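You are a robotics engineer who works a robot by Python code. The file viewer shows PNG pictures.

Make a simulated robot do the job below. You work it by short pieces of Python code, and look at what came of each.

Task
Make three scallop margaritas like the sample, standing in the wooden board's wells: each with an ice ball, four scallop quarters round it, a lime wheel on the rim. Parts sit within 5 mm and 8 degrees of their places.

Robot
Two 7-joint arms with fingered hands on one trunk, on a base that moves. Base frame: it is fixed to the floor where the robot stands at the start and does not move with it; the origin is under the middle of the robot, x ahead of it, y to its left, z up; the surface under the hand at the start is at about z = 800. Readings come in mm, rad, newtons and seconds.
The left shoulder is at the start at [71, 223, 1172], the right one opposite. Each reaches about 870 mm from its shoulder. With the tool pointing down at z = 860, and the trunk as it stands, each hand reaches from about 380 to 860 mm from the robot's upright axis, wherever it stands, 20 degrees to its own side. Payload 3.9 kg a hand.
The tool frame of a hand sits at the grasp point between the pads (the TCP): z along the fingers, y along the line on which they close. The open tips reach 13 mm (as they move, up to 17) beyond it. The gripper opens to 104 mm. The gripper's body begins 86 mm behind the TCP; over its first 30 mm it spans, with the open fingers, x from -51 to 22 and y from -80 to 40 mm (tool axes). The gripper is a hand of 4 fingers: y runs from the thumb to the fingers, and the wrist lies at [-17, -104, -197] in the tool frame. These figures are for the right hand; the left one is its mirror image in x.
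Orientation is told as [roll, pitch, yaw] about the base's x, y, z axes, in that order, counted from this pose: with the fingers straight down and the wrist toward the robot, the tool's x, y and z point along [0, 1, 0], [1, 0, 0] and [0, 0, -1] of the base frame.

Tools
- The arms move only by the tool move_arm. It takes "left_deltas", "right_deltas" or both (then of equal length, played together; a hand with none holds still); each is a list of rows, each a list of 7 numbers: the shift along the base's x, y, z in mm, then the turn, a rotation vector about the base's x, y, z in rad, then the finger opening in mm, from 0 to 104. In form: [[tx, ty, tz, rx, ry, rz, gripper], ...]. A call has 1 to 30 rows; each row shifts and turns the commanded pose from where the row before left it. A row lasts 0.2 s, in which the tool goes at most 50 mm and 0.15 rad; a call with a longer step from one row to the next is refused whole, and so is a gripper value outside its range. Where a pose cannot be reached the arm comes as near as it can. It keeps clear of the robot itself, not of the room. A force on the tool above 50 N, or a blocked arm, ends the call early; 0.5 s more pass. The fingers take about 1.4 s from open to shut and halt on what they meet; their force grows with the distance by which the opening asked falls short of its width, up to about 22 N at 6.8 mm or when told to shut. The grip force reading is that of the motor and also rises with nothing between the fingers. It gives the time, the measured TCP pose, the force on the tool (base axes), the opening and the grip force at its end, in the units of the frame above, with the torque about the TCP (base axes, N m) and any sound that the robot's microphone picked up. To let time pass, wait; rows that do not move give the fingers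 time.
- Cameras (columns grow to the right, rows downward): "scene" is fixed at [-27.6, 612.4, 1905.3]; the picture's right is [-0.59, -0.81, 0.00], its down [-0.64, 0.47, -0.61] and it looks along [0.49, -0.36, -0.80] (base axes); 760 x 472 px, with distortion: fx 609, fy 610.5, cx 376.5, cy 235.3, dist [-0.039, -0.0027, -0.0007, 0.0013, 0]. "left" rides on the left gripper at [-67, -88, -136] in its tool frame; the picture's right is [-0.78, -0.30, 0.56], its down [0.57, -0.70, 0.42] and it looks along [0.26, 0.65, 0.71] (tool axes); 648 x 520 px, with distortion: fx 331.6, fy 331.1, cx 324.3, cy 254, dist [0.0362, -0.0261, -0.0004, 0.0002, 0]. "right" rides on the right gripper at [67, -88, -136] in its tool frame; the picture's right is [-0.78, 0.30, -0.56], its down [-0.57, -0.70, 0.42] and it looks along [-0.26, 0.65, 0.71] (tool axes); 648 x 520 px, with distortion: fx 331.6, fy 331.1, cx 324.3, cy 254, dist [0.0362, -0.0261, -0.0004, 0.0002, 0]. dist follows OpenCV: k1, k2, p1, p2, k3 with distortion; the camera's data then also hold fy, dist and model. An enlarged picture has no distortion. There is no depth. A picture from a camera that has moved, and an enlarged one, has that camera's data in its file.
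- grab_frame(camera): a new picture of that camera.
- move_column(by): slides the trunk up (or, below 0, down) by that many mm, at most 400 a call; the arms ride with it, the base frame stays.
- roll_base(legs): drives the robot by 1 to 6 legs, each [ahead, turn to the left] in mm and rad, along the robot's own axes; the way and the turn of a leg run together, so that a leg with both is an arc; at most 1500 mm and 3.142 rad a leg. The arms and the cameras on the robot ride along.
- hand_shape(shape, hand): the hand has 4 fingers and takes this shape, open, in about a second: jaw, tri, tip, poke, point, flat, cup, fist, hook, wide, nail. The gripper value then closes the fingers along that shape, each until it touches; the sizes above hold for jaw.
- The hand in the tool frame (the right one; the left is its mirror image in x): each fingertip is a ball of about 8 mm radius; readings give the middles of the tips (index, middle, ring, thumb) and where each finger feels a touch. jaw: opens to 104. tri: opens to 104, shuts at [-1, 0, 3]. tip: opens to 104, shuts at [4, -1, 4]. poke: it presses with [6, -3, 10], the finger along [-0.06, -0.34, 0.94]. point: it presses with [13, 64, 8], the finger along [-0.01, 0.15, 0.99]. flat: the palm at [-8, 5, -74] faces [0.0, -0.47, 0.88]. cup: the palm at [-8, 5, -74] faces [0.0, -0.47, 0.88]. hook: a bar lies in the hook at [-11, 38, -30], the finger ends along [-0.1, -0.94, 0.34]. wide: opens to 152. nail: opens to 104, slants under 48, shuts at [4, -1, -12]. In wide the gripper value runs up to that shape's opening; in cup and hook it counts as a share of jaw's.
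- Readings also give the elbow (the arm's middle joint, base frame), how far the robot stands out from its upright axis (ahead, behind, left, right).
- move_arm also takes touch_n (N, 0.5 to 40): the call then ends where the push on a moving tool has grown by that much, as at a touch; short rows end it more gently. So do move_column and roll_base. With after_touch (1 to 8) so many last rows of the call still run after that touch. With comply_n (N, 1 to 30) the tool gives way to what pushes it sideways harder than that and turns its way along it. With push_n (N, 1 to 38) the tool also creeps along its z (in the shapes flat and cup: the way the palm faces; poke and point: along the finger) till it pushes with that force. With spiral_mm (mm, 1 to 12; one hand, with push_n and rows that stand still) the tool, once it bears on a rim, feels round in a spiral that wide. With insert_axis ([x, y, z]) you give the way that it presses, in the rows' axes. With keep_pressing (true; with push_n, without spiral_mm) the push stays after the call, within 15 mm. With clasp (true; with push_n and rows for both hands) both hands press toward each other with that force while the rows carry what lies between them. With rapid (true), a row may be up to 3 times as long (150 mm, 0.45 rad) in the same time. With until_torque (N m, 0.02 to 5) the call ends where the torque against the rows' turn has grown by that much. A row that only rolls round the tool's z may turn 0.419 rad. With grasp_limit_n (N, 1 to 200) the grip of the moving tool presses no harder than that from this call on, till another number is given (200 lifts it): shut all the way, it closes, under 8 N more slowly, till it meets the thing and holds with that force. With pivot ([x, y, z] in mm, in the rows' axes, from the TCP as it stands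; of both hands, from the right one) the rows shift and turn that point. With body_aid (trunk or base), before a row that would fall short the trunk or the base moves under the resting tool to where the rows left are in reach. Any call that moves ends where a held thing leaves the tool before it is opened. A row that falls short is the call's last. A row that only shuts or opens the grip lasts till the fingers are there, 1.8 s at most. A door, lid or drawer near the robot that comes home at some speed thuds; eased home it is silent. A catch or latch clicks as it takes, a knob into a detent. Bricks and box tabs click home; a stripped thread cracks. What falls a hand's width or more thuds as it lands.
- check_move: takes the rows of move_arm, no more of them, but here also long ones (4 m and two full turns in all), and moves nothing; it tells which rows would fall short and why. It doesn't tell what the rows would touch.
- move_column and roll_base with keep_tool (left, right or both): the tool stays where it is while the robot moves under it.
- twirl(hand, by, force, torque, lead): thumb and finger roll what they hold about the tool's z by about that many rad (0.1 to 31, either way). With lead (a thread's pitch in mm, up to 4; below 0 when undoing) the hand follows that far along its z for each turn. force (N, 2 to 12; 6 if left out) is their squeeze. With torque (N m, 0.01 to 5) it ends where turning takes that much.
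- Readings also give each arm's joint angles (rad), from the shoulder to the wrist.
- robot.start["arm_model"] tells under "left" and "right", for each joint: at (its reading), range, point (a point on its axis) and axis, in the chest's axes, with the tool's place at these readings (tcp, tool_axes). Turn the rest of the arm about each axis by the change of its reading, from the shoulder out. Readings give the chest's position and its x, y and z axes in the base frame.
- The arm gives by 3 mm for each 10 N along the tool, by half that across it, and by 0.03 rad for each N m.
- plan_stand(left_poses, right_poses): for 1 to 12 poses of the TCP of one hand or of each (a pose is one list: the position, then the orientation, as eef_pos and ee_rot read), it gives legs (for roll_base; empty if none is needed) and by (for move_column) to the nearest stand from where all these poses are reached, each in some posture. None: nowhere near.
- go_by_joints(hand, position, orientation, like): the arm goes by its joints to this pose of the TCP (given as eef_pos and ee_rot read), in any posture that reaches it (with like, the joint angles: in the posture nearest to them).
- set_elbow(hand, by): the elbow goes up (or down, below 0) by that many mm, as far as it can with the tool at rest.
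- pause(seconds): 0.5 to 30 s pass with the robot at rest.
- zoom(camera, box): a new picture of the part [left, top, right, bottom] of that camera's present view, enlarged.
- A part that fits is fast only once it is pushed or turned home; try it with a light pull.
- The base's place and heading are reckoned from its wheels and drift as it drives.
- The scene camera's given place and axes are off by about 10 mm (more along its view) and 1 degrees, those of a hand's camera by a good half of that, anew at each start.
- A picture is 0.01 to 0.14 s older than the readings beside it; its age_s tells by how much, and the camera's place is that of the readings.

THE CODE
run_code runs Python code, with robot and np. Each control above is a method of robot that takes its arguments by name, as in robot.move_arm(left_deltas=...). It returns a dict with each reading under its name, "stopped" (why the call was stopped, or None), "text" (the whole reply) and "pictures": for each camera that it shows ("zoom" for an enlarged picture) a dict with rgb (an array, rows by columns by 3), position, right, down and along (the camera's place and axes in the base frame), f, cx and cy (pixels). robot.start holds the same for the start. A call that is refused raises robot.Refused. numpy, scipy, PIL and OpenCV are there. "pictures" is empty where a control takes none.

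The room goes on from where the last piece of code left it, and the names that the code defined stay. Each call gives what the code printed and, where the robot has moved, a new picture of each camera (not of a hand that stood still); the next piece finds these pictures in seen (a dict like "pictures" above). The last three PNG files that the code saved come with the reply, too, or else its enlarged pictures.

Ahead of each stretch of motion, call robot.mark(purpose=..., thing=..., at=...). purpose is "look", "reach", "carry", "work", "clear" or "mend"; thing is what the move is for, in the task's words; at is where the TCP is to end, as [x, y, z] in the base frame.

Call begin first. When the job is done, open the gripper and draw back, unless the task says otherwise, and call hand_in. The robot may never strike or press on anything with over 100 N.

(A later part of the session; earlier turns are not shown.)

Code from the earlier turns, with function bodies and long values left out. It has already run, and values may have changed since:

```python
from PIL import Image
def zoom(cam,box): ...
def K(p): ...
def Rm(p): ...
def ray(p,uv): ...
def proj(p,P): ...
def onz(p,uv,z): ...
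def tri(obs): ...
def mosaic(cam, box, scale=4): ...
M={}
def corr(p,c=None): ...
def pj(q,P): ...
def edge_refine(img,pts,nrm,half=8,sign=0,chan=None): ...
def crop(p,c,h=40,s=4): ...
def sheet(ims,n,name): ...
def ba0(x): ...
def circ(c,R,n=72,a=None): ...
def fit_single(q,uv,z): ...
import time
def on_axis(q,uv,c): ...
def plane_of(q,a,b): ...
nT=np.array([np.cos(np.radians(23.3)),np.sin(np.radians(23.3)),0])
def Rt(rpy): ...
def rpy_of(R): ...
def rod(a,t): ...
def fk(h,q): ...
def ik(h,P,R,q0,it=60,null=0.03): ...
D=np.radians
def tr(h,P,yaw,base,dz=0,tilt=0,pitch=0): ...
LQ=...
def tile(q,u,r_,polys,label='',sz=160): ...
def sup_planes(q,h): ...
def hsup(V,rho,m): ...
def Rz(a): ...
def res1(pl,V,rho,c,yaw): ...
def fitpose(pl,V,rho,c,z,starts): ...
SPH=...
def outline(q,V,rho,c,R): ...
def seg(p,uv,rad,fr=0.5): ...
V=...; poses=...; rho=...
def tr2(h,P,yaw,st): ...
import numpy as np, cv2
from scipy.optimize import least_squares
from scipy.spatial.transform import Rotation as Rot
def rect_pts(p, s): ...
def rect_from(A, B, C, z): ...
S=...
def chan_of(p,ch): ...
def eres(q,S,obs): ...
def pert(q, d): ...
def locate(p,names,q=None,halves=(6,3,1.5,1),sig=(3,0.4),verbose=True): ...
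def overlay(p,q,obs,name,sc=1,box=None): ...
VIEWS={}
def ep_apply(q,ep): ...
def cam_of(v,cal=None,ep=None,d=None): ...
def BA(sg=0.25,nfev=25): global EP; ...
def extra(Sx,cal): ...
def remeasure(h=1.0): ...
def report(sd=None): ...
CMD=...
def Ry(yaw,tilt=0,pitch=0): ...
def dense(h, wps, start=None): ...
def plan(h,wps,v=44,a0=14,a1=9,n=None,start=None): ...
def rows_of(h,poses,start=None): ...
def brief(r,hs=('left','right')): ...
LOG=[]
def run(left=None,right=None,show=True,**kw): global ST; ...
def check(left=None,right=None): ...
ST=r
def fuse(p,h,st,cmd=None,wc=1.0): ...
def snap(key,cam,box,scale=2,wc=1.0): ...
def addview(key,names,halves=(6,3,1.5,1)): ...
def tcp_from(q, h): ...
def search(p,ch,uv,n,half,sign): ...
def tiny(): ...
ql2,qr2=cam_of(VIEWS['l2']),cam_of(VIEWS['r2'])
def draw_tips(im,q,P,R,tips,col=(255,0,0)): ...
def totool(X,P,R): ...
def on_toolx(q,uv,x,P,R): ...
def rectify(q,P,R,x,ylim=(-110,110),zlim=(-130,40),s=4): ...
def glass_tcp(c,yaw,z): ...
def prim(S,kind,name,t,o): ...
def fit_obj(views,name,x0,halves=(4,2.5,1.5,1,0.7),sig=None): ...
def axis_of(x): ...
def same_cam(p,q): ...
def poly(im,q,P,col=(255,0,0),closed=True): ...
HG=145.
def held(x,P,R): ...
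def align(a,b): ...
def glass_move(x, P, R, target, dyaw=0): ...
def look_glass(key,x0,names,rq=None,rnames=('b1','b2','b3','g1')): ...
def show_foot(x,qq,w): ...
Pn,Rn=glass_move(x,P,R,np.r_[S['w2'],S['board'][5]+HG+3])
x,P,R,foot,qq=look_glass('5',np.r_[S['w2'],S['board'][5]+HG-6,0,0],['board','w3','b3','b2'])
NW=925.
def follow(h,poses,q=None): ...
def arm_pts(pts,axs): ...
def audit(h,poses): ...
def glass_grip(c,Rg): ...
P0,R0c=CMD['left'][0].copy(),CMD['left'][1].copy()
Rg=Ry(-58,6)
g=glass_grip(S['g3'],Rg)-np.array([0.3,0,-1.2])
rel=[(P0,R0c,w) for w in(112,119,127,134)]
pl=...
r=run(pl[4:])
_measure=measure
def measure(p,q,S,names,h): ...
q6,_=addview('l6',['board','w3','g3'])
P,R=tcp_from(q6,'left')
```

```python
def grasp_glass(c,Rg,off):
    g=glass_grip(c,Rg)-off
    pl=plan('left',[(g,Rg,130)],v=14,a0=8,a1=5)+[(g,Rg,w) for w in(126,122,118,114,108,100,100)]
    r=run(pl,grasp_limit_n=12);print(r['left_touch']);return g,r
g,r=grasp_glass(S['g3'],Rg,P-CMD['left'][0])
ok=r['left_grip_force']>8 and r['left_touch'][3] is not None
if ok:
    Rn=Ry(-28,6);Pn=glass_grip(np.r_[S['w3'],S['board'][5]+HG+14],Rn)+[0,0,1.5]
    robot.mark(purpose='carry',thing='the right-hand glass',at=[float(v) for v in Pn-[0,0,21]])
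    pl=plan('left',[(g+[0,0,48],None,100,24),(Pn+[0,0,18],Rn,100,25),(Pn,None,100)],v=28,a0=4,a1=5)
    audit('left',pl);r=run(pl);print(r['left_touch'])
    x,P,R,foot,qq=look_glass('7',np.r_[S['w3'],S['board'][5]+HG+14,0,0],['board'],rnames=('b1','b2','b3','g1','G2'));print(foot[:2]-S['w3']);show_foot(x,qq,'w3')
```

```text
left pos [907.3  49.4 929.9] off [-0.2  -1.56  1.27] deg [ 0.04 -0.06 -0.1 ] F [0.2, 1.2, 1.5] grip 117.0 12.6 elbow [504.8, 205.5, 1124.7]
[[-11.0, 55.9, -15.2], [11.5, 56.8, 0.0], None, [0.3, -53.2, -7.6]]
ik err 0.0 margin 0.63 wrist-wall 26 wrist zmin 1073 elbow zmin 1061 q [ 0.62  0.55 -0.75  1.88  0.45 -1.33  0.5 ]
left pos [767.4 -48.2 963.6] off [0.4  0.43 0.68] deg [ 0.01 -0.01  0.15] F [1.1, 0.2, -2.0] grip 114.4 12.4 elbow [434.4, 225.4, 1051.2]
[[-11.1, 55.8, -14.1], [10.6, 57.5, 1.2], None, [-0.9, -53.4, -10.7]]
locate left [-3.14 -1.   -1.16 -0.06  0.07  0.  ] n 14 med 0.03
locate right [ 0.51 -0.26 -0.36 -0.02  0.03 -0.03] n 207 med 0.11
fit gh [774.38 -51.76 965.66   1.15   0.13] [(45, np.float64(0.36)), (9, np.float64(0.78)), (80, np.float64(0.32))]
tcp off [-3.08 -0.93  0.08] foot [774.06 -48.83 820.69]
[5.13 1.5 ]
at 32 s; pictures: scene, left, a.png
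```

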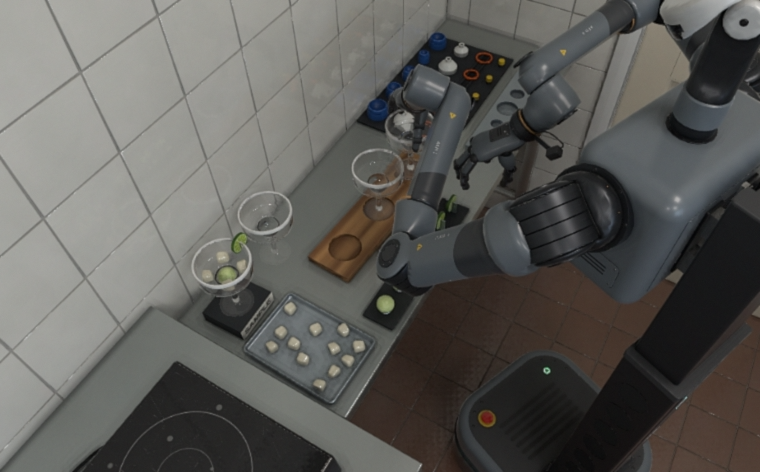

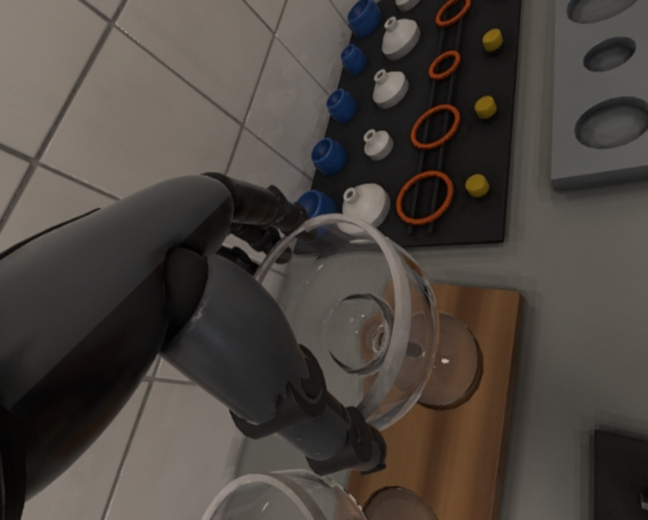

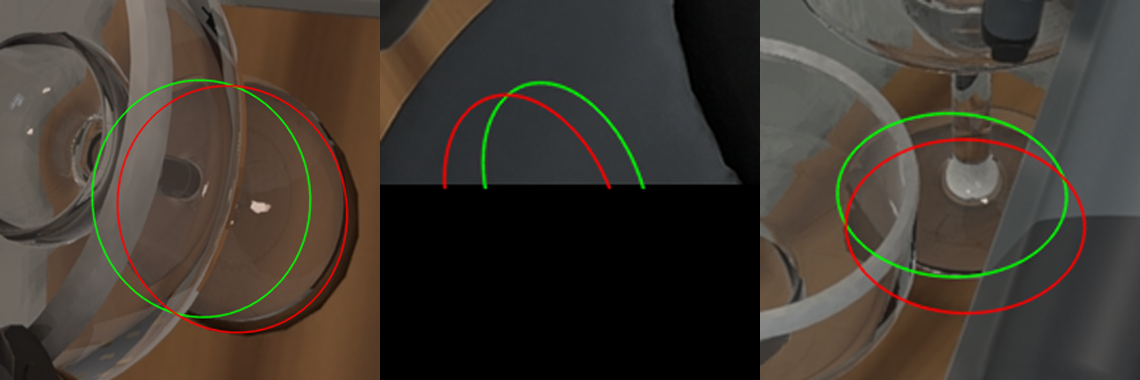

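```python
del VIEWS['l7']
ql=locate(M['l7'],['board','G2'],halves=(2.5,1.5,1),sig=(1.2,0.15))[0];qs=corr(M['s7'])
im=ql['rgb'].copy()
poly(im,ql,rect_pts(S['board'],np.array([[-1,-1],[1,-1],[1,1],[-1,1.]])));poly(im,ql,circ(np.r_[S['w3'],S['board'][5]],S['Rw'][0]));poly(im,ql,circ(S['G2'],S['rim'][0]))
best=[]
for t in [(0,0),(-2,3),(-3,5),(0,3)]:
    best.append(fit_obj([ql,qs],'gh',np.r_[S['w3']+[2,1],970,t],halves=(3,2,1.5,1,.7),sig=[5,5,5,5,5]))
x=best[1];Rg_=Rot.from_rotvec(np.radians([x[3],x[4],0])).as_matrix()
im2=qs['rgb'].copy()
for i_,q in((im,ql),(im2,qs)):
    poly(i_,q,circ([0,0,0],S['rim'][0])@Rg_.T+x[:3],(0,255,0));poly(i_,q,circ([0,0,-HG+3],36)@Rg_.T+x[:3],(0,255,0))
sheet([im[400:,:700],cv2.resize(im2[40:400,400:700],None,fx=1.75,fy=1.75)],2,'a.png')
```

```text
locate left [-0.63  0.04  0.04 -0.    0.06  0.01] n 27 med 0.05
fit gh [770.1  -48.93 972.05  -1.34   0.55] [(53, np.float64(0.08)), (78, np.float64(0.18))]
fit gh [770.1  -48.94 972.03  -1.35   0.56] [(54, np.float64(0.09)), (78, np.float64(0.18))]
fit gh [770.1  -48.94 972.04  -1.34   0.55] [(54, np.float64(0.1)), (78, np.float64(0.18))]
fit gh [770.1  -48.94 972.04  -1.34   0.56] [(54, np.float64(0.09)), (78, np.float64(0.18))]
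at 32 s; pictures: a.png
```

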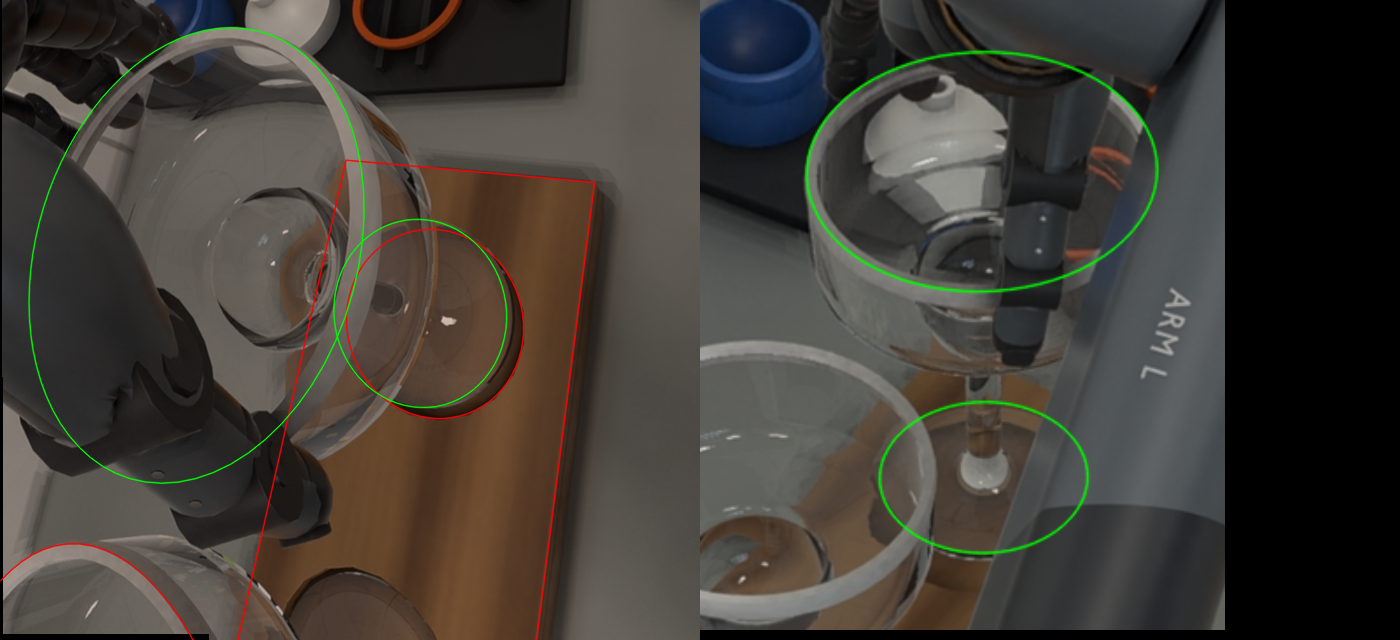

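```python
_prim2=prim
def prim(S,kind,name,t,o):
    if kind=='ft':
        c=S[name];P=np.c_[36*np.cos(t),36*np.sin(t),np.full(len(t),-HG+3)]
        return P@Rot.from_rotvec(np.radians([c[3],c[4],0])).as_matrix().T+c[:3]
    return _prim2(S,kind,name,t,o)
def meas_foot(q,S2,name,h):
    t=np.linspace(0,2*np.pi,120,endpoint=False);o=q['position'];P=prim(S2,'ft',name,t,o);e=np.c_[np.cos(t),np.sin(t),0*t]
    v=(o-P)[:,:2];k=(e[:,:2]*v).sum(1)/np.linalg.norm(v,axis=1)>0.6;t=t[k];P=P[k];e=e[k]
    uv=pj(q,P);tn=pj(q,prim(S2,'ft',name,t+.001,o))-uv;n=np.c_[-tn[:,1],tn[:,0]];n/=np.linalg.norm(n,axis=1,keepdims=True);n*=np.sign(((pj(q,P+e*.1)-uv)*n).sum(1))[:,None]
    ppm=q['f']/np.median((P-o)@q['along']);m,st=search(q,'g',uv,n,max(2,h*ppm),-1);k=st>8
    return [('ft',name,t[k],m[k],n[k],ppm)] if k.sum()>2 else []
def fit_glass(views,x0,halves=(3,2,1.5,1,.7)):
    S2=dict(S);x0=np.array(x0,float);S2['gh']=fit_obj(views,'gh',x0,halves=(4,3,2,1.5,1),sig=[5,5,5,4,4])
    for h,hf in((1.5,3),(1,2),(1,1)):
        obs=[measure(q,q,S2,['gh'],h) for q in views];fo=[meas_foot(q,S2,'gh',hf) for q in views]
        def f(x): return np.concatenate([np.r_[eres(q,{**S2,'gh':x},o)/0.4,eres(q,{**S2,'gh':x},o2)/(hf/3)] for q,o,o2 in zip(views,obs,fo)]+[(x-x0)/5])
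        r=least_squares(f,S2['gh'],loss='soft_l1');S2['gh']=r.x
    print('glass',r.x,[(len(e),float(np.median(np.abs(e)).round(2))) for e in [eres(q,S2,o) for q,o in zip(views+views,obs+fo)]],'foot',r.x[:3]-HG*axis_of(r.x))
    return r.x
qls=[q for q in (ql,qs)]
x=fit_glass(qls,np.r_[S['w3'],971,0,0]);P,R=tcp_from(ql,'left');print(x[:2]-HG*axis_of(x)[:2]-S['w3'],P-CMD['left'][0]);show_foot(x,qls,'w3')
```

```text
fit gh [770.12 -48.93 972.02  -1.3    0.55] [(53, np.float64(0.1)), (78, np.float64(0.19))]
glass [769.8  -48.96 972.14  -1.71   1.2 ] [(54, 0.15), (77, 0.28), (26, 0.14), (15, 0.23)] foot [766.76 -53.29 827.24]
[-2.16 -2.95] [-0.57  0.1   1.31]
at 32 s; pictures: a.png
```

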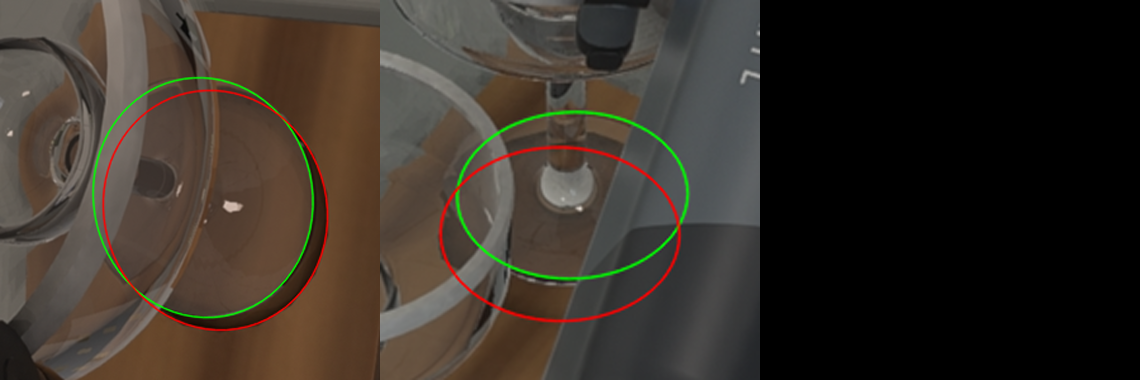

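```python
xm=(x+best[1])/2
Pn,Rn=glass_move(xm,P,R,np.r_[S['w3'],S['board'][5]+HG+2.5])
pl=plan('left',[(Pn+[0,0,4],Rn,100,3),(Pn,Rn,100)],v=7,a0=4,a1=3)
r=run(pl)
def look2(key,x0,names,w):
    snap('l'+key,'left',[220,130,560,520],3);snap('s'+key,'scene',[270,90,460,280],4)
    ql=locate(M['l'+key],names,halves=(2.5,1.5,1),sig=(1.2,0.15))[0];qs=corr(M['s'+key])
    x=fit_glass([ql,qs],x0);P,R=tcp_from(ql,'left');print('foot-well',x[:2]-HG*axis_of(x)[:2]-S[w],'tcp off',P-CMD['left'][0]);show_foot(x,[ql,qs],w)
    return x,P,R
x,P,R=look2('8',np.r_[S['w3'],S['board'][5]+HG+2.5,0,0],['board','G2'],'w3')
```

```text
left pos [767.7 -50.  953.2] off [ 1.61 -0.2   1.99] deg [-0.13 -0.06  0.27] F [0.3, -0.6, -3.2] grip 114.1 11.7 elbow [430.2, 222.2, 1048.5]
locate left [-0.52 -0.65 -0.07 -0.08 -0.03  0.05] n 27 med 0.06
fit gh [769.14 -50.68 959.99   0.25  -0.28] [(56, np.float64(0.07)), (79, np.float64(0.17))]
glass [768.98 -50.71 960.02   0.09   0.16] [(54, 0.12), (77, 0.22), (27, 0.15), (27, 0.21)] foot [768.56 -50.48 815.02]
foot-well [-0.36 -0.14] tcp off [-0.23 -0.26  0.94]
at 33 s; pictures: scene, left, a.png
```

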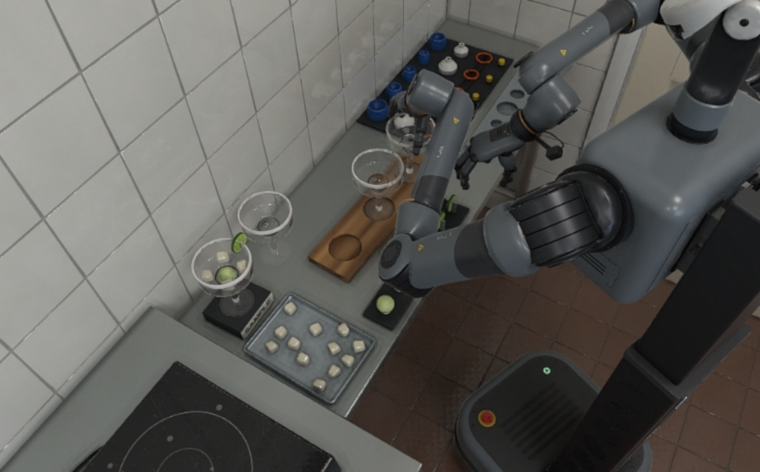

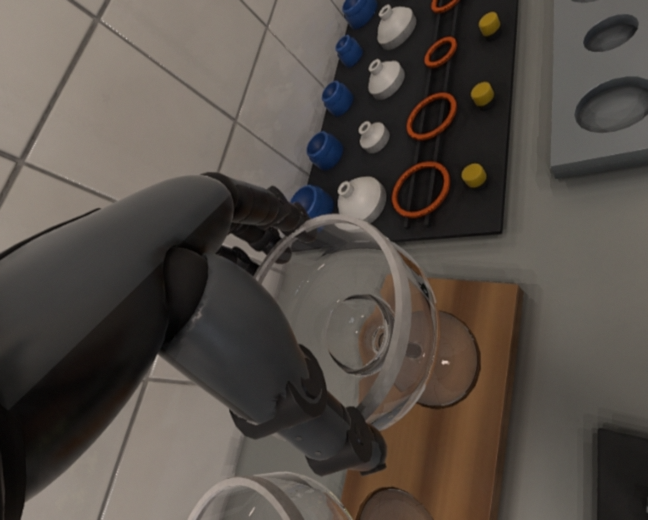

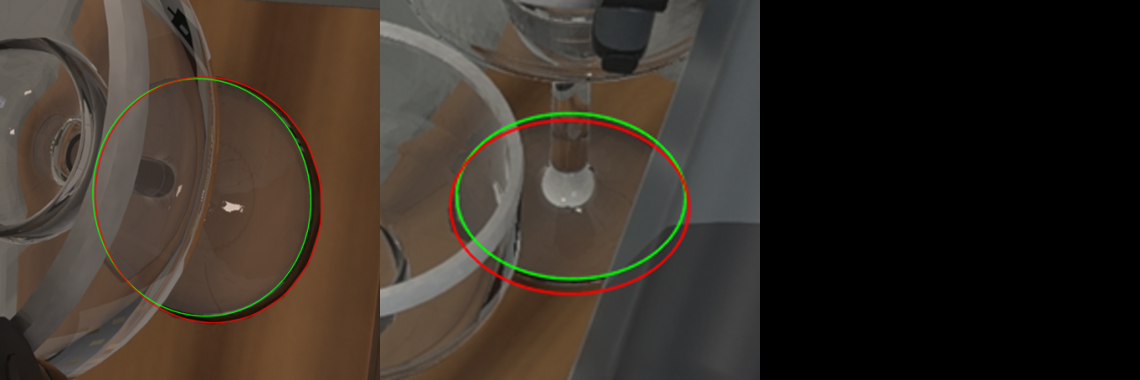

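```python
def set_down(x,w):
    d=np.r_[S[w]-(x[:2]-HG*axis_of(x)[:2]),0];P0,R0c=CMD['left'][0]+d*0.7,CMD['left'][1];z0=CMD['left'][0][2]
    exp=x[2]-952.6
    pl=[(P0-[0,0,k],R0c,100) for k in np.arange(1.5,exp+5,2)]
    r=run(pl,touch_n=2.5);went=z0-r['left_eef_pos'][2];print('went',went,'expected',exp);return r['stopped'] and went>exp-3.0
if set_down(x,'w3'):
    P0,R0c=CMD['left'][0].copy(),CMD['left'][1].copy()
    Rg=Ry(-68,6);g=glass_grip(S['g1'],Rg)
    rel=[(P0,R0c,w) for w in(112,119,127,134)]
    pl=plan('left',[(P0+[0,0,52],None,134,26),(g+[0,-25,72],Rg,134,30),(g+[0,0,26],None,132)],start=rel[-1],v=42,a0=8,a1=7)
    audit('left',pl+[(g,Rg,130)]);check(pl)
    robot.mark(purpose='clear',thing='the right-hand glass',at=[float(v) for v in P0+[0,0,50]])
    run(rel,show=False)
    robot.mark(purpose='reach',thing='the left-hand glass',at=[float(v) for v in g])
    r=run(pl)
    S['G3']=np.r_[S['w3'],952.6]
    snap('l9','left',[220,0,648,520],2);snap('s9','scene',[270,90,460,280],4)
    for n in('G2','G3'): S[n]=fit_obj([corr(M['s9'])],n,S[n],sig=[2,2,0.5])
    q9,_=addview('l9',['board','w1','g1','G2','G3']);P,R=tcp_from(q9,'left');print('tcp off',P-CMD['left'][0]);tiny()
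```

```text
left pos [767.3 -48.8 944.7] off [0. 0. 0.] deg [0. 0. 0.] F [-0.3, 0.1, -1.8] grip 114.2 12.0 elbow [425.1, 223.6, 1044.0]
STOPPED stopped in row 6 (left hand): the force on the tool changed by as much as was asked; the commanded pose now lies on the row's line, as far along as the tool got
went 6.505214925515247 expected 7.418628364604501
ik err 0.0 margin 0.54 wrist-wall 21 wrist zmin 1064 elbow zmin 1047 q [ 0.52  1.   -0.24  1.24  1.6  -1.37 -1.26]
16 rows: every row is in reach
left fingertips at the last pose, as now bent (base frame): [[786.0, 270.0, 954.0], [808.0, 278.0, 956.0], [830.0, 289.0, 960.0], [753.0, 390.0, 955.0]]
left pos [774.  335.5 954.6] off [-2.02  1.16 -1.48] deg [ 0.26 -0.34 -0.24] F [0.1, 0.1, -0.1] grip 133.8 0.0 elbow [390.5, 344.1, 1126.7]
fit G2 [724.15  77.59 952.64] [(98, np.float64(0.05))]
fit G3 [766.92 -48.78 954.45] [(101, np.float64(0.11))]
locate left [ 1.14  0.39 -0.1   0.09 -0.14 -0.19] n 196 med 0.06
tcp off [-0.37  1.05 -1.05]
at 40 s; pictures: scene, left, t.png
```

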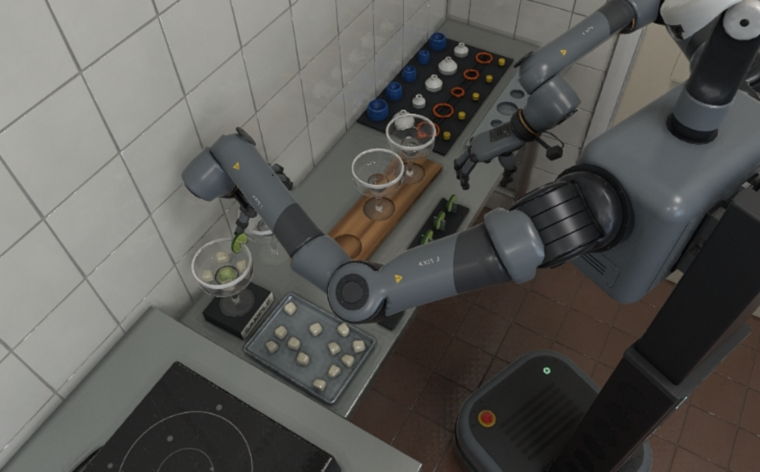

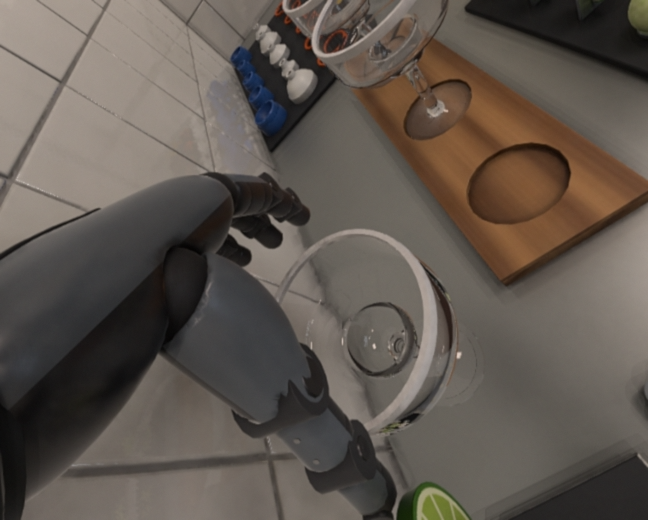

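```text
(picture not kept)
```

```python
g,r=grasp_glass(S['g1'],Rg,P-CMD['left'][0])
ok=r['left_grip_force']>8 and r['left_touch'][3] is not None
if ok:
    Rn=Ry(-25,4.5);Pn=glass_grip(np.r_[S['w1'],S['board'][5]+HG+10],Rn)+[0,0,1.5]
    robot.mark(purpose='carry',thing='the left-hand glass',at=[float(v) for v in Pn-[0,0,17]])
    pl=plan('left',[(g+[-4,-8,46],None,100,23),(g+[-22,-34,52],Ry(-65,6),100,12),(Pn+[0,0,18],Rn,100,22),(Pn,None,100)],v=28,a0=4,a1=5)
    audit('left',pl);r=run(pl);print(r['left_touch'])
    snap('l10','left',[220,0,648,520],2);snap('r10','right',[100,0,540,330],3);snap('s10','scene',[270,90,460,280],4)
    ql=locate(M['l10'],['board','G2','G3','b3','b2'],halves=(2.5,1.5,1),sig=(1.2,0.15))[0];qs=corr(M['s10'])
    qr=locate(M['r10'],['b1','b2','b3','board'],q=same_cam(M['r10'],qr2),halves=(2.5,1.5,1),sig=(1,0.1))[0]
    x=fit_glass([ql,qs,qr],np.r_[S['w1'],S['board'][5]+HG+10,0,0]);P,R=tcp_from(ql,'left');print('foot-well',x[:2]-HG*axis_of(x)[:2]-S['w1'],'tcp off',P-CMD['left'][0]);show_foot(x,[ql,qs,qr],'w1')
```

```text
left pos [775.7 332.3 932.1] off [-0.69 -0.98  0.97] deg [ 0.26 -0.34 -0.24] F [-2.1, -0.7, 3.7] grip 113.2 12.1 elbow [391.2, 338.9, 1119.7]
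[[-11.3, 55.8, -15.1], [9.3, 56.1, 0.7], None, [0.2, -52.6, -11.6]]
ik err 0.0 margin 0.28 wrist-wall 23 wrist zmin 1069 elbow zmin 1105 q [-0.06  1.06 -0.13  2.22  0.86 -1.11  0.18]
left pos [678.6 205.7 958.3] off [ 0.11 -0.53 -0.61] deg [ 0.21 -0.29 -0.55] F [0.9, -0.9, -2.3] grip 111.9 12.2 elbow [255.6, 352.3, 1075.5]
[[-12.4, 54.8, -13.5], [10.3, 55.4, 0.9], None, [0.3, -53.2, -11.5]]
locate left [ 0.27 -1.46 -0.1   0.02  0.04 -0.45] n 156 med 0.1
locate right [ 0.15 -0.45 -0.04 -0.01  0.05 -0.03] n 126 med 0.04
fit gh [681.53 204.9  966.15  -2.41   1.2 ] [(58, np.float64(0.18)), (69, np.float64(0.22)), (69, np.float64(0.09))]
glass [681.53 204.87 965.93  -2.47   1.38] [(60, 0.23), (70, 0.2), (68, 0.18), (26, 0.52), (34, 0.41), (23, 0.33)] foot [678.03 198.62 821.1 ]
foot-well [-2.58 -6.26] tcp off [ 0.19 -0.93 -0.08]
at 48 s; pictures: scene, left, a.png
```

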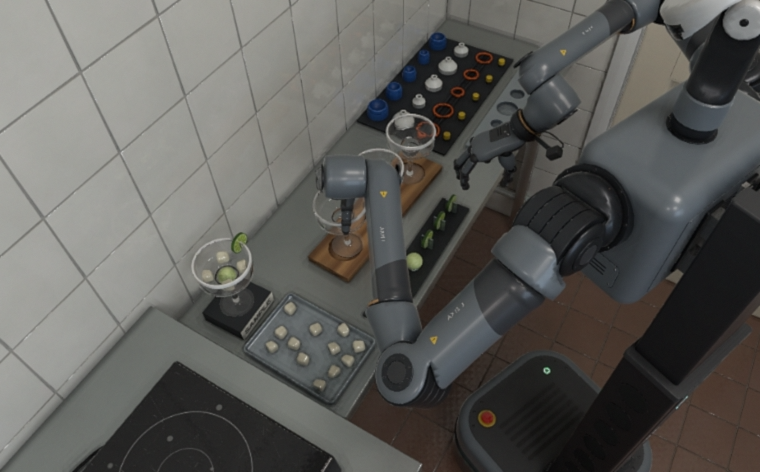

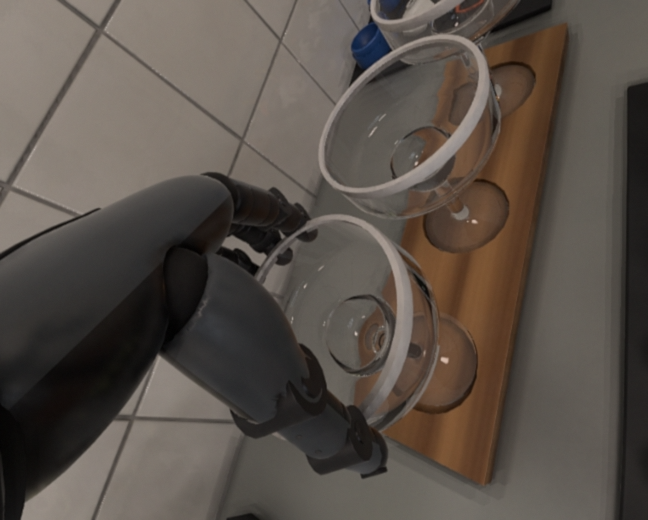

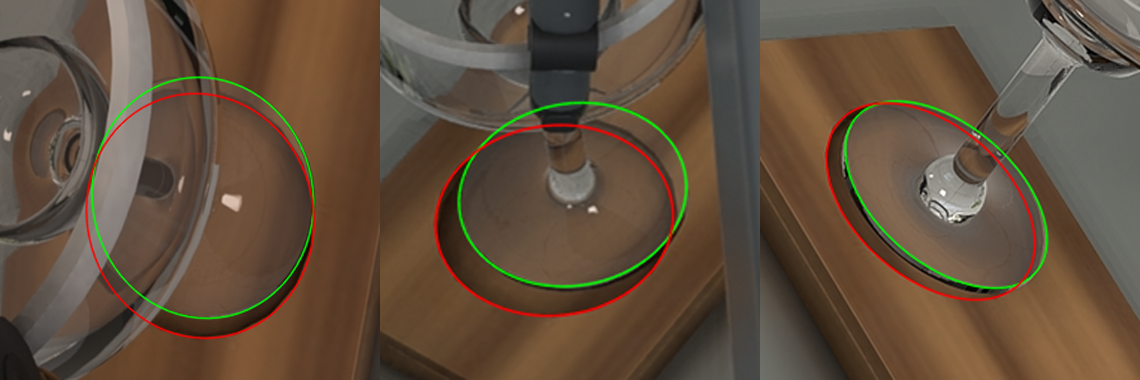

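```python
import re
def run(left=None,right=None,show=True,**kw):
    global ST
    P={h:list(p) for h,p in(('left',left),('right',right)) if p is not None};n=max(map(len,P.values()))
    for h in P: P[h]+=[P[h][-1]]*(n-len(P[h]))
    nc=int(np.ceil(n/30));cuts=np.linspace(0,n,nc+1).round().astype(int)
    for i,j in zip(cuts,cuts[1:]):
        st={h:tuple(CMD[h]) for h in P}
        r=robot.move_arm(**{h+'_deltas':rows_of(h,P[h][i:j]) for h in P},**kw);ST=r
        for h in P: CMD[h]=list(P[h][j-1])
        if r['stopped']:
            m=re.search(r'row (\d+)',r['stopped']);k=int(m.group(1)) if m else j-i
            for h in P:
                path=[st[h]]+P[h][i:i+k];X=np.array(r[h+'_eef_pos']);b=None
                for a,c in zip(path,path[1:]):
                    d=c[0]-a[0];u=np.clip((X-a[0])@d/max(d@d,1e-9),0,1);Y=a[0]+u*d
                    if b is None or np.linalg.norm(Y-X)<=b[0]: b=(np.linalg.norm(Y-X),Y,Rot.from_rotvec(Rot.from_matrix(c[1]@a[1].T).as_rotvec()*u).as_matrix()@a[1],c[2])
                CMD[h]=[b[1] if b[0]<4 else X,b[2],b[3]]
            break
    LOG.append((r['t'],r['text']))
    if show: brief(r,list(P))
    return r
CMD['left'][1]=Rot.from_rotvec(D([0.2,-0.25,-0.4])).as_matrix()@CMD['left'][1]
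Pn,Rn=glass_move(x,P,R,np.r_[S['w1'],S['board'][5]+HG+2.5])
pl=[(Pn+[0,0,3],Rn,100),(Pn+[0,0,1],Rn,100),(Pn,Rn,100)]+[(Pn-[0,0,d],Rn,100) for d in(2,4,6,8,10,12)]
r=run(pl,touch_n=2.5);print(Pn[2]-r['left_eef_pos'][2])
snap('l11','left',[220,0,648,520],2);snap('r11','right',[100,0,540,330],3);snap('s11','scene',[270,90,460,280],4)
ql=locate(M['l11'],['board','G2','b3','b2'],halves=(2.5,1.5,1),sig=(1.2,0.15))[0];qs=corr(M['s11'])
qr=locate(M['r11'],['b1','b2','b3','board'],q=same_cam(M['r11'],qr2),halves=(2.5,1.5,1),sig=(1,0.1))[0]
x=fit_glass([ql,qs,qr],np.r_[S['w1'],952.6,0,0]);show_foot(x,[ql,qs,qr],'w1')
x3=fit_obj([ql,qs,qr],'gh',np.r_[S['w3'],952.6,0,0],halves=(2,1.5,1))
```

```text
left pos [676.9 205.4 945. ] off [-0.85 -1.14  0.  ] deg [-0.19  0.39 -0.14] F [-0.5, -0.5, -1.2] grip 111.9 12.2 elbow [252.6, 351.7, 1070.5]
STOPPED stopped in row 9 (left hand): the force on the tool changed by as much as was asked; the commanded pose now lies on the row's line, as far along as the tool got
8.35239303766241
locate left [-0.43 -0.77  0.09 -0.01  0.17  0.04] n 121 med 0.05
locate right [ 0.09 -0.5  -0.1  -0.01  0.06 -0.03] n 124 med 0.05
fit gh [679.84 205.05 952.86  -0.34   0.46] [(54, np.float64(0.27)), (77, np.float64(0.12)), (69, np.float64(0.16))]
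glass [679.81 205.02 952.83  -0.46   0.45] [(56, 0.24), (77, 0.14), (68, 0.19), (0, nan), (4, 0.06), (0, nan)] foot [678.67 203.85 807.84]
fit gh [767.76 -49.44 953.45  -0.1   -0.06] [(3, np.float64(0.39)), (98, np.float64(0.1)), (0, np.float64(nan))]
at 50 s; pictures: scene, left, a.png
```

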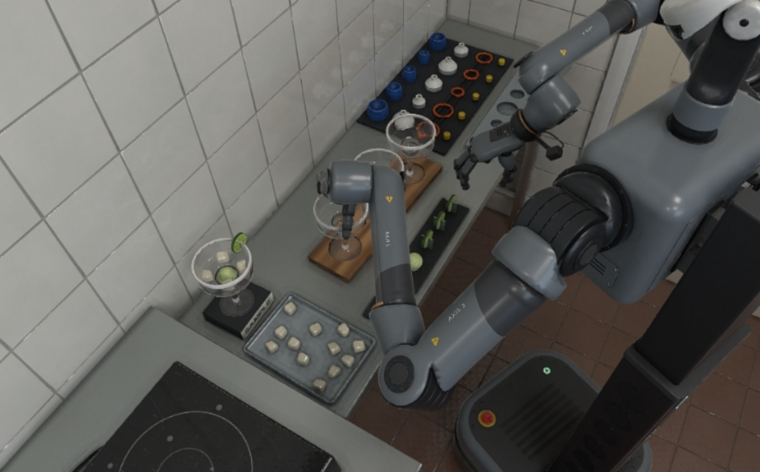

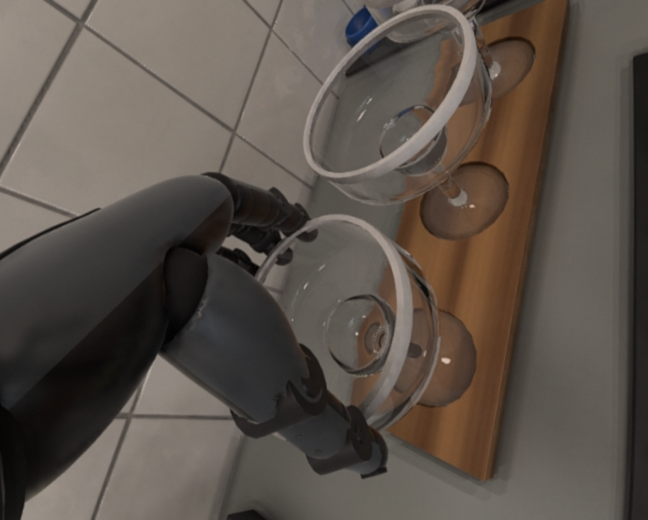

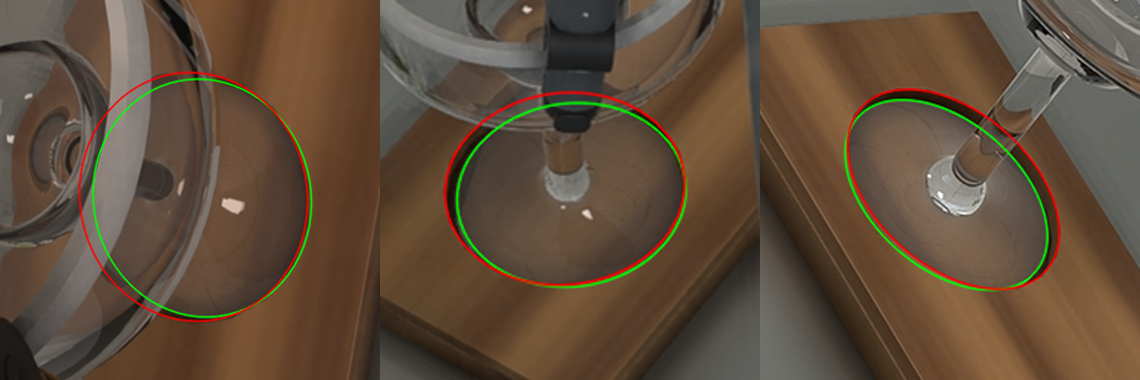

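```python
P0,R0c=CMD['left'][0].copy(),CMD['left'][1].copy()
rel=[(P0,R0c,w) for w in(112,119,127,134)]
pl=rel+plan('left',[(P0+[0,0,52],None,134,26),((645,255,1000),Ry(-35),104)],start=rel[-1],v=36,a0=8,a1=9)
robot.mark(purpose='clear',thing='the left-hand glass',at=[645,255,1000])
r=run(pl)
r=robot.hand_shape(shape='tip',hand='left');ST=r;CMD['left'][2]=104;print(r['left_fingertips'])
S['G1']=np.r_[679.3,204.4,952.6]
snap('l12','left',[220,0,648,520],2);snap('r12','right',[20,0,540,390],3);snap('s12','scene',[170,90,490,430],4)
Image.fromarray(M['r12']['rgb'][:600,500:1400]).save('a.png')
```

```text
left pos [644.  255.5 999.7] off [-1.   0.5 -0.3] deg [ 0.    0.21 -0.06] F [-0.7, -0.4, 0.2] grip 104.7 0.1 elbow [234.4, 370.2, 1101.0]
[[-12.4, 55.9, 4.6], [10.7, -3.2, -43.6], [30.4, -7.5, -49.7], [-0.1, -60.5, 1.4]]
at 55 s; pictures: scene, left, a.png
```

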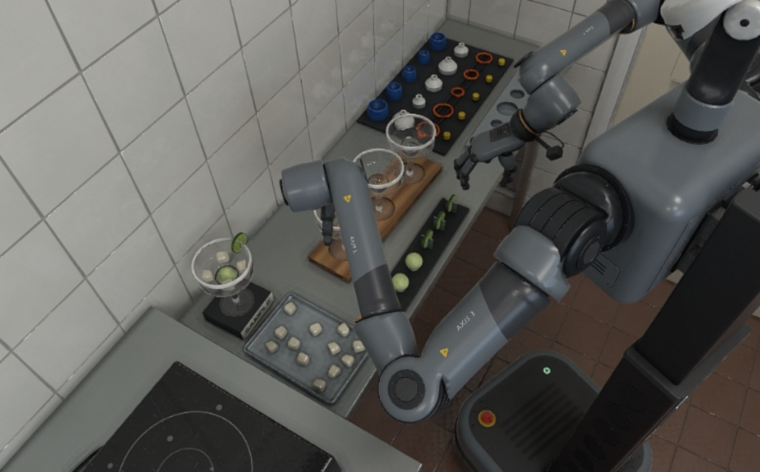

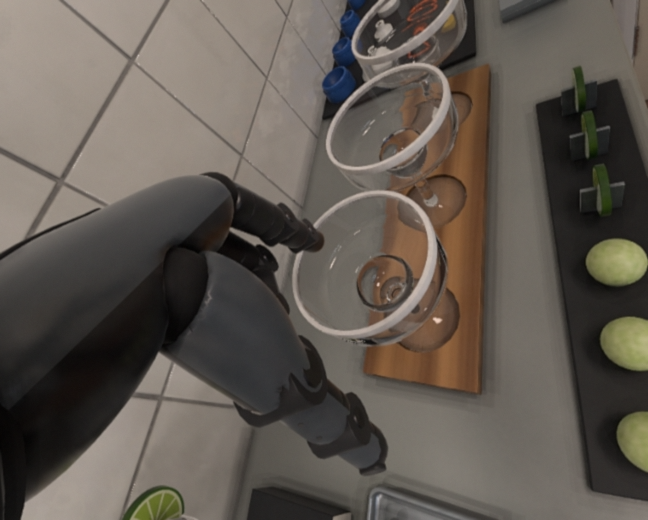

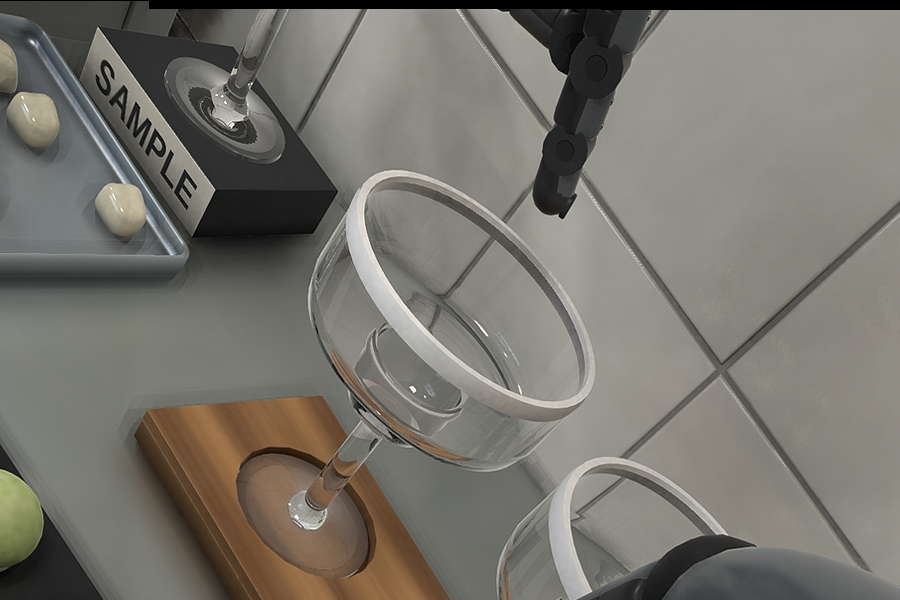

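```python
for k in('l3','l4','l5'):
    VIEWS[k]['names']=[n for n in VIEWS[k]['names']]
addview('l12',['board','G1','G2','G3','b1','b2','b3'],halves=(3,1.5,1));addview('r12',['board','G1','G2','b1','b2','b3'],halves=(3,1.5,1))
VIEWS['s12']=dict(p=M['s12'],names=['board','plinth','g0','G1','G2','G3','b2','b3'],d=np.zeros(6),obs=measure(M['s12'],corr(M['s12']),S,['board','plinth','g0','G1','G2','G3','b2','b3'],1.5))
for k in('l4','l5'): del VIEWS[k]
def extra(Sx,cal): return np.array([(Sx['g1'][2]-Sx['g2'][2])/.1,(Sx['g3'][2]-Sx['g2'][2])/.1,(Sx['b1'][2]-Sx['b2'][2])/.1,(Sx['b3'][2]-Sx['b2'][2])/.1,(Sx['G1'][2]-Sx['G2'][2])/.3,(Sx['G3'][2]-Sx['G2'][2])/.3])
t0=time.time();BA(0.5,10);remeasure();sd=BA(0.25,12);report(sd);print(time.time()-t0)
QV={k:cam_of(v) for k,v in VIEWS.items()}
```

```text
locate left [ 0.31  0.49 -0.13  0.04  0.11 -0.08] n 355 med 0.11
locate right [-0.68  1.01  0.19  0.04 -0.02  0.04] n 267 med 0.07
board [724.71  77.78 -70.8  399.58 109.77 813.33]; slate [563.94  86.08 -67.14 369.46  70.95 796.78]; plinth [692.11 469.03 -65.22 108.86  99.54 827.34]; w1 [680.28 205.22]; w2 [724.63  77.79]; w3 [768.97 -49.63]; Rw [37.64]; g0 [692.16 469.28 972.87]; g1 [775.81 332.21 940.9 ]; g2 [830.09 204.61 940.94]; g3 [908.3   48.89 940.98]; rim [56.04 52.78  7.39]; b1 [503.71 226.01 823.26]; b2 [527.83 168.93 823.28]; b3 [551.93 111.86 823.28]; Rb [17.95]; G2 [724.15  77.94 952.85]; G3 [768.56 -49.42 952.86]; G1 [678.96 204.85 952.86]; 
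{'scene': array([ 0.36,  1.97,  4.03,  0.51, -0.74,  1.29]), 'left': array([1.39, 0.13, 1.36, 0.24, 0.23, 0.22]), 'right': array([ 1.47, -3.1 , -0.6 , -0.03, -0.01,  0.33])} [-0.7   3.13  0.11]
sd [0.96 0.96] 2.629267698443533 {'scene': array([2.4 , 1.78, 3.46, 0.03, 0.09, 0.11]), 'left': array([1.69, 1.36, 2.07, 0.1 , 0.08, 0.11]), 'right': array([1.56, 1.45, 2.02, 0.11, 0.1 , 0.12])}
s [ 0. -0.  0.  0. -0.  0.] 0.05; l [ 0.28 -0.3  -0.4  -0.01 -0.09  0.05] 0.05; r [-0.33  0.52  0.01  0.03  0.05 -0.02] 0.05; l1 [-0.26 -0.2   0.15 -0.06 -0.05  0.05] 0.05; r1 [ 0.01 -0.55  0.12 -0.02  0.06 -0.06] 0.05; s1 [ 0. -0.  0.  0. -0. -0.] 0.06; l2 [-0.49  0.12  0.18  0.05  0.06  0.02] 0.05; r2 [ 0.35 -0.21 -0.06  0.03  0.    0.01] 0.07; l3 [ 0.77  0.17 -0.92  0.03 -0.06  0.05] 0.05; l6 [-0.37 -0.83  0.97 -0.02 -0.03 -0.  ] 0.05; l9 [ 0.31  0.4  -0.12  0.07 -0.06 -0.12] 0.05; l12 [-0.11  0.23 -0.05  0.03  0.11 -0.02] 0.08; r12 [-0.21  0.54  0.15  0.04 -0.01  0.05] 0.05; s12 [0. 0. 0. 0. 0. 0.] 0.08; 34.06633806228638
at 55 s; pictures: none, as the robot has not moved
```

```python
zq=808.5
c_old=poses.copy()
init=[onz(QV['l'],uv,zq)[0] for uv in LQ]
def qview(q,c,fr=0.5):
    u=pj(q,c)[0];ppm=q['f']/((c-q['position'])@q['along']);rad=int(ppm*21*(1/ (q['along']@ray(q,u)[0]))**0.8)
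    h_,w_=q['rgb'].shape[:2]
    if not(rad*.7<u[0]<w_-rad*.7 and rad*.7<u[1]<h_-rad*.7): return None
    try: h=seg(q,u,rad,fr)
    except Exception: return None
    return None if h is None else (q,h,u,rad)
def planes(H): return tuple(np.concatenate(t) for t in zip(*[sup_planes(q,h) for q,h,_,_ in H]))
HULL=[]
for i,c in enumerate(init):
    H=[]
    for k in('l','s','l1','s12','r12'):
        v=qview(QV[k],c)
        if v is None: continue
        if k=='l': H.append(v);continue
        o=outline(QV[k],V,rho,c,Rz(c_old[i,2]));a1=cv2.contourArea(o);a2=cv2.contourArea(v[1].astype(np.float32))
        if abs(a2/a1-1)<0.12 and np.linalg.norm(o.mean(0)-v[1].mean(0))<v[3]*.3: H.append(v)
    HULL.append(H)
print([len(H) for H in HULL])
PL=[planes(H) for H in HULL];poses=np.c_[np.array(init)[:,:2],c_old[:,2]]
Vp=V.copy()
def f(x):
    V=x[:24].reshape(8,3);P=x[26:].reshape(-1,3)
    return np.concatenate([res1(pl,V,x[24],np.r_[p[:2],x[25]],p[2]) for pl,p in zip(PL,P)]+[(V-Vp).ravel()*0.3,V.mean(0)*5,(V[::2,2]-V[::2,2].mean())*2])
r=least_squares(f,np.r_[V.ravel(),rho,zq,poses.ravel()],loss='cauchy',f_scale=0.3)
V=r.x[:24].reshape(8,3);rho=r.x[24];zq=r.x[25];poses=r.x[26:].reshape(-1,3);print(r.cost,rho,zq,'floor',zq+V[::2,2].mean()-rho-.3);print(V);print(np.c_[poses[:,:2],(np.degrees(poses[:,2])+180)%360-180])
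def planview(q,z,xl,yl,s=4):
    xx,yy=np.meshgrid(np.arange(xl[1],xl[0],-1/s),np.arange(yl[1],yl[0],-1/s),indexing='ij')
    uv=pj(q,np.c_[xx.ravel(),yy.ravel(),np.full(xx.size,z)]).reshape(*xx.shape,2).astype(np.float32)
    im=cv2.remap(q['rgb'],uv[...,0],uv[...,1],cv2.INTER_LINEAR)
    return im,lambda P:np.c_[(yl[1]-np.array(P)[:,1])*s,(xl[1]-np.array(P)[:,0])*s]
# tray rim corners
for a,b in [((627,936),(293,1040)),]: pass
print(tri([(QV['l'],(381,1250)),(QV['s'],(295,1040))]),tri([(QV['l'],(872,1695)),(QV['s'],(645,1255))]))
ims=[]
for k in('l','s12'):
    im,tf=planview(QV[k],811,(390,680),(270,510),2.8)
    for i,p in enumerate(poses):
        Pw=(V[:,None]+SPH[None]*rho).reshape(-1,3)@Rz(p[2]).T+np.r_[p[:2],0];h=cv2.convexHull(tf(Pw).astype(np.float32))
        cv2.polylines(im,[h.astype(np.int32)],True,(0,255,0),1);u=np.array([np.cos(p[2]),np.sin(p[2])]);cv2.putText(im,str(i),tuple(tf([p[:2]])[0].astype(int)-[8,-5]),0,.5,(255,0,0),2)
        for sg in(-1,1): cv2.circle(im,tuple(tf([p[:2]+sg*u*22])[0].astype(int)),int(8*2.8),(255,255,0) if sg>0 else (0,160,255),1)
    ims.append(im)
sheet(ims,2,'a.png')
```

```text
[4, 5, 4, 4, 4, 4, 5, 4, 3, 3, 3, 3]
29.629383882255624 4.553456017512725 808.628598602267 floor 799.7226671616894
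[[-5.87 -5.42 -4.47]
 [-5.63 -4.59  3.76]
 [-6.82  4.98 -2.89]
 [-6.12  5.17  5.33]
 [ 6.66 -2.96 -5.  ]
 [ 4.62 -2.55  2.79]
 [ 7.25  1.04 -3.85]
 [ 5.9   4.33  4.32]]
[[ 623.25  384.31  -78.92]
 [ 586.53  429.27  -78.23]
 [ 571.25  461.03    6.36]
 [ 548.84  422.41 -155.06]
 [ 509.19  426.33 -150.94]
 [ 549.48  368.71  -91.13]
 [ 514.03  325.46 -178.52]
 [ 492.9   363.18   -5.47]
 [ 465.12  321.95 -117.36]
 [ 454.62  356.46   19.8 ]
 [ 450.97  392.69  105.74]
 [ 445.38  429.65   26.24]]
(array([600.88, 508.59, 804.36]), [1.0, 1.0]) (array([401.36, 431.  , 801.37]), [0.6, 0.6])
at 55 s; pictures: a.png
```

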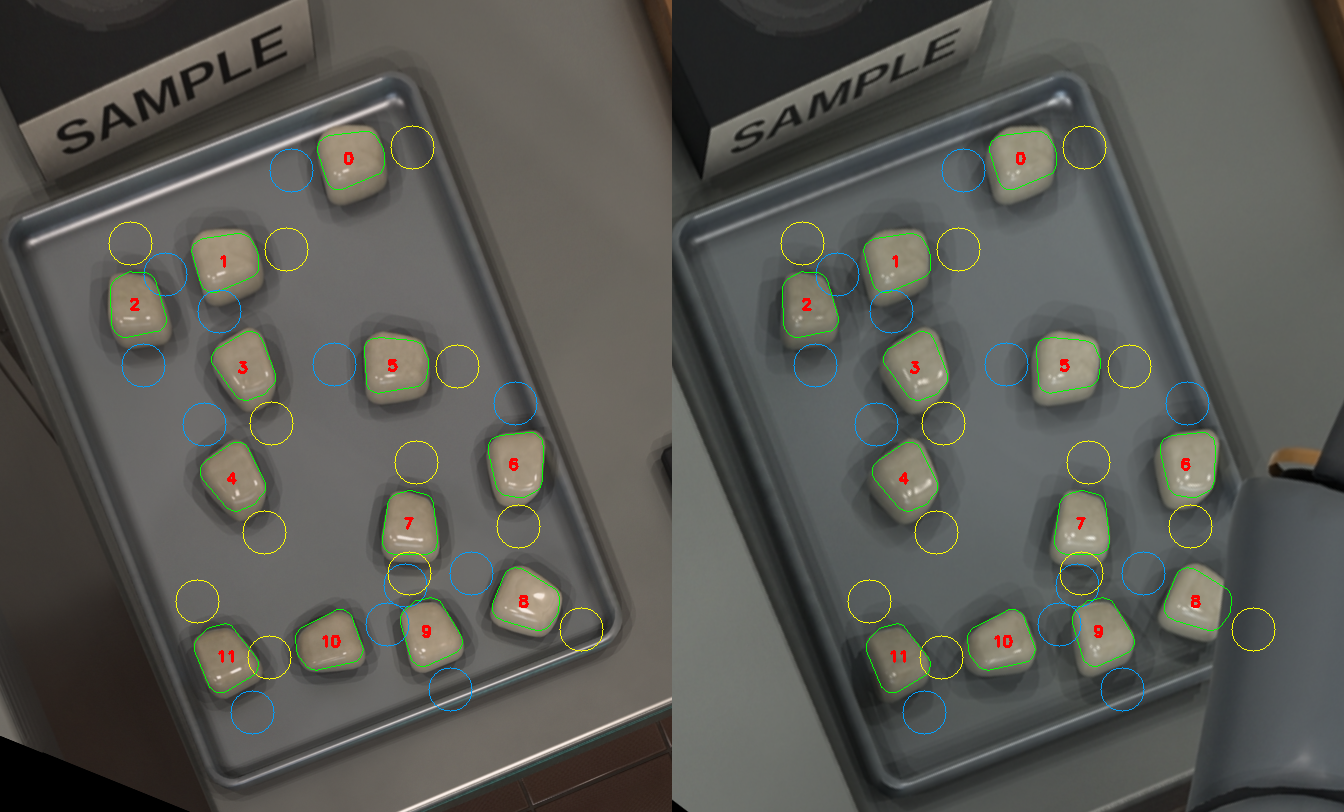

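```python
def tipview(cam,hand,qloc,X,half=22):
    # enlarged picture about the world point X
    base=dict(qloc);W,H=(760,472) if cam=='scene' else (648,520);f0,cx0,cy0=(609,376.5,235.3) if cam=='scene' else (331.6,324.3,254)
    base.update(f=f0,cx=cx0,cy=cy0);u=pj(base,X)[0];hw=54 if cam!='scene' else 63;hh=hw*H/W
    x0=int(np.clip(u[0]-hw,0,W-2*hw));y0=int(np.clip(u[1]-hh,0,H-2*hh))
    z=zoom(cam,[x0,y0,int(x0+2*hw),int(y0+2*hh)]);z['cam']=cam
    return same_cam(z,qloc)
PLt,RLt=tcp_from(QV['l12'],'left');PRt,RRt=tcp_from(QV['r12'],'right')
tl=np.array(ST['left_fingertips']);trr=np.array(ST['right_fingertips'])
TV=[];ims=[]
for cam,ql_,hand,P_,R_,t in [('left',QV['l12'],'left',PLt,RLt,tl[0]),('left',QV['l12'],'left',PLt,RLt,tl[3]),('right',QV['r12'],'left',PLt,RLt,tl[0]),('right',QV['r12'],'right',PRt,RRt,trr[0]),('right',QV['r12'],'right',PRt,RRt,trr[1]),('right',QV['r12'],'right',PRt,RRt,trr[3]),('scene',QV['s12'],'right',PRt,RRt,trr[0]),('scene',QV['s12'],'left',PLt,RLt,tl[3])]:
    X=P_+R_@t;q=tipview(cam,hand,ql_,X);TV.append((q,hand,t))
    q2=dict(q);q2['rgb']=np.clip((q['rgb']/255.)**0.6*255,0,255).astype(np.uint8)
    polys=[(cv2.convexHull(pj(q,X+R_@[0,0,dz]+SPH*8).astype(np.float32))[:,0],c) for dz,c in((0,(255,0,0)),(4,(0,255,0)))]
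    ims.append(tile(q2,pj(q,X)[0],int(22*q['f']/((X-q['position'])@q['along'])),polys,cam+'>'+hand,300))
sheet(ims,4,'a.png')
```

```text
at 55 s; pictures: a.png
```

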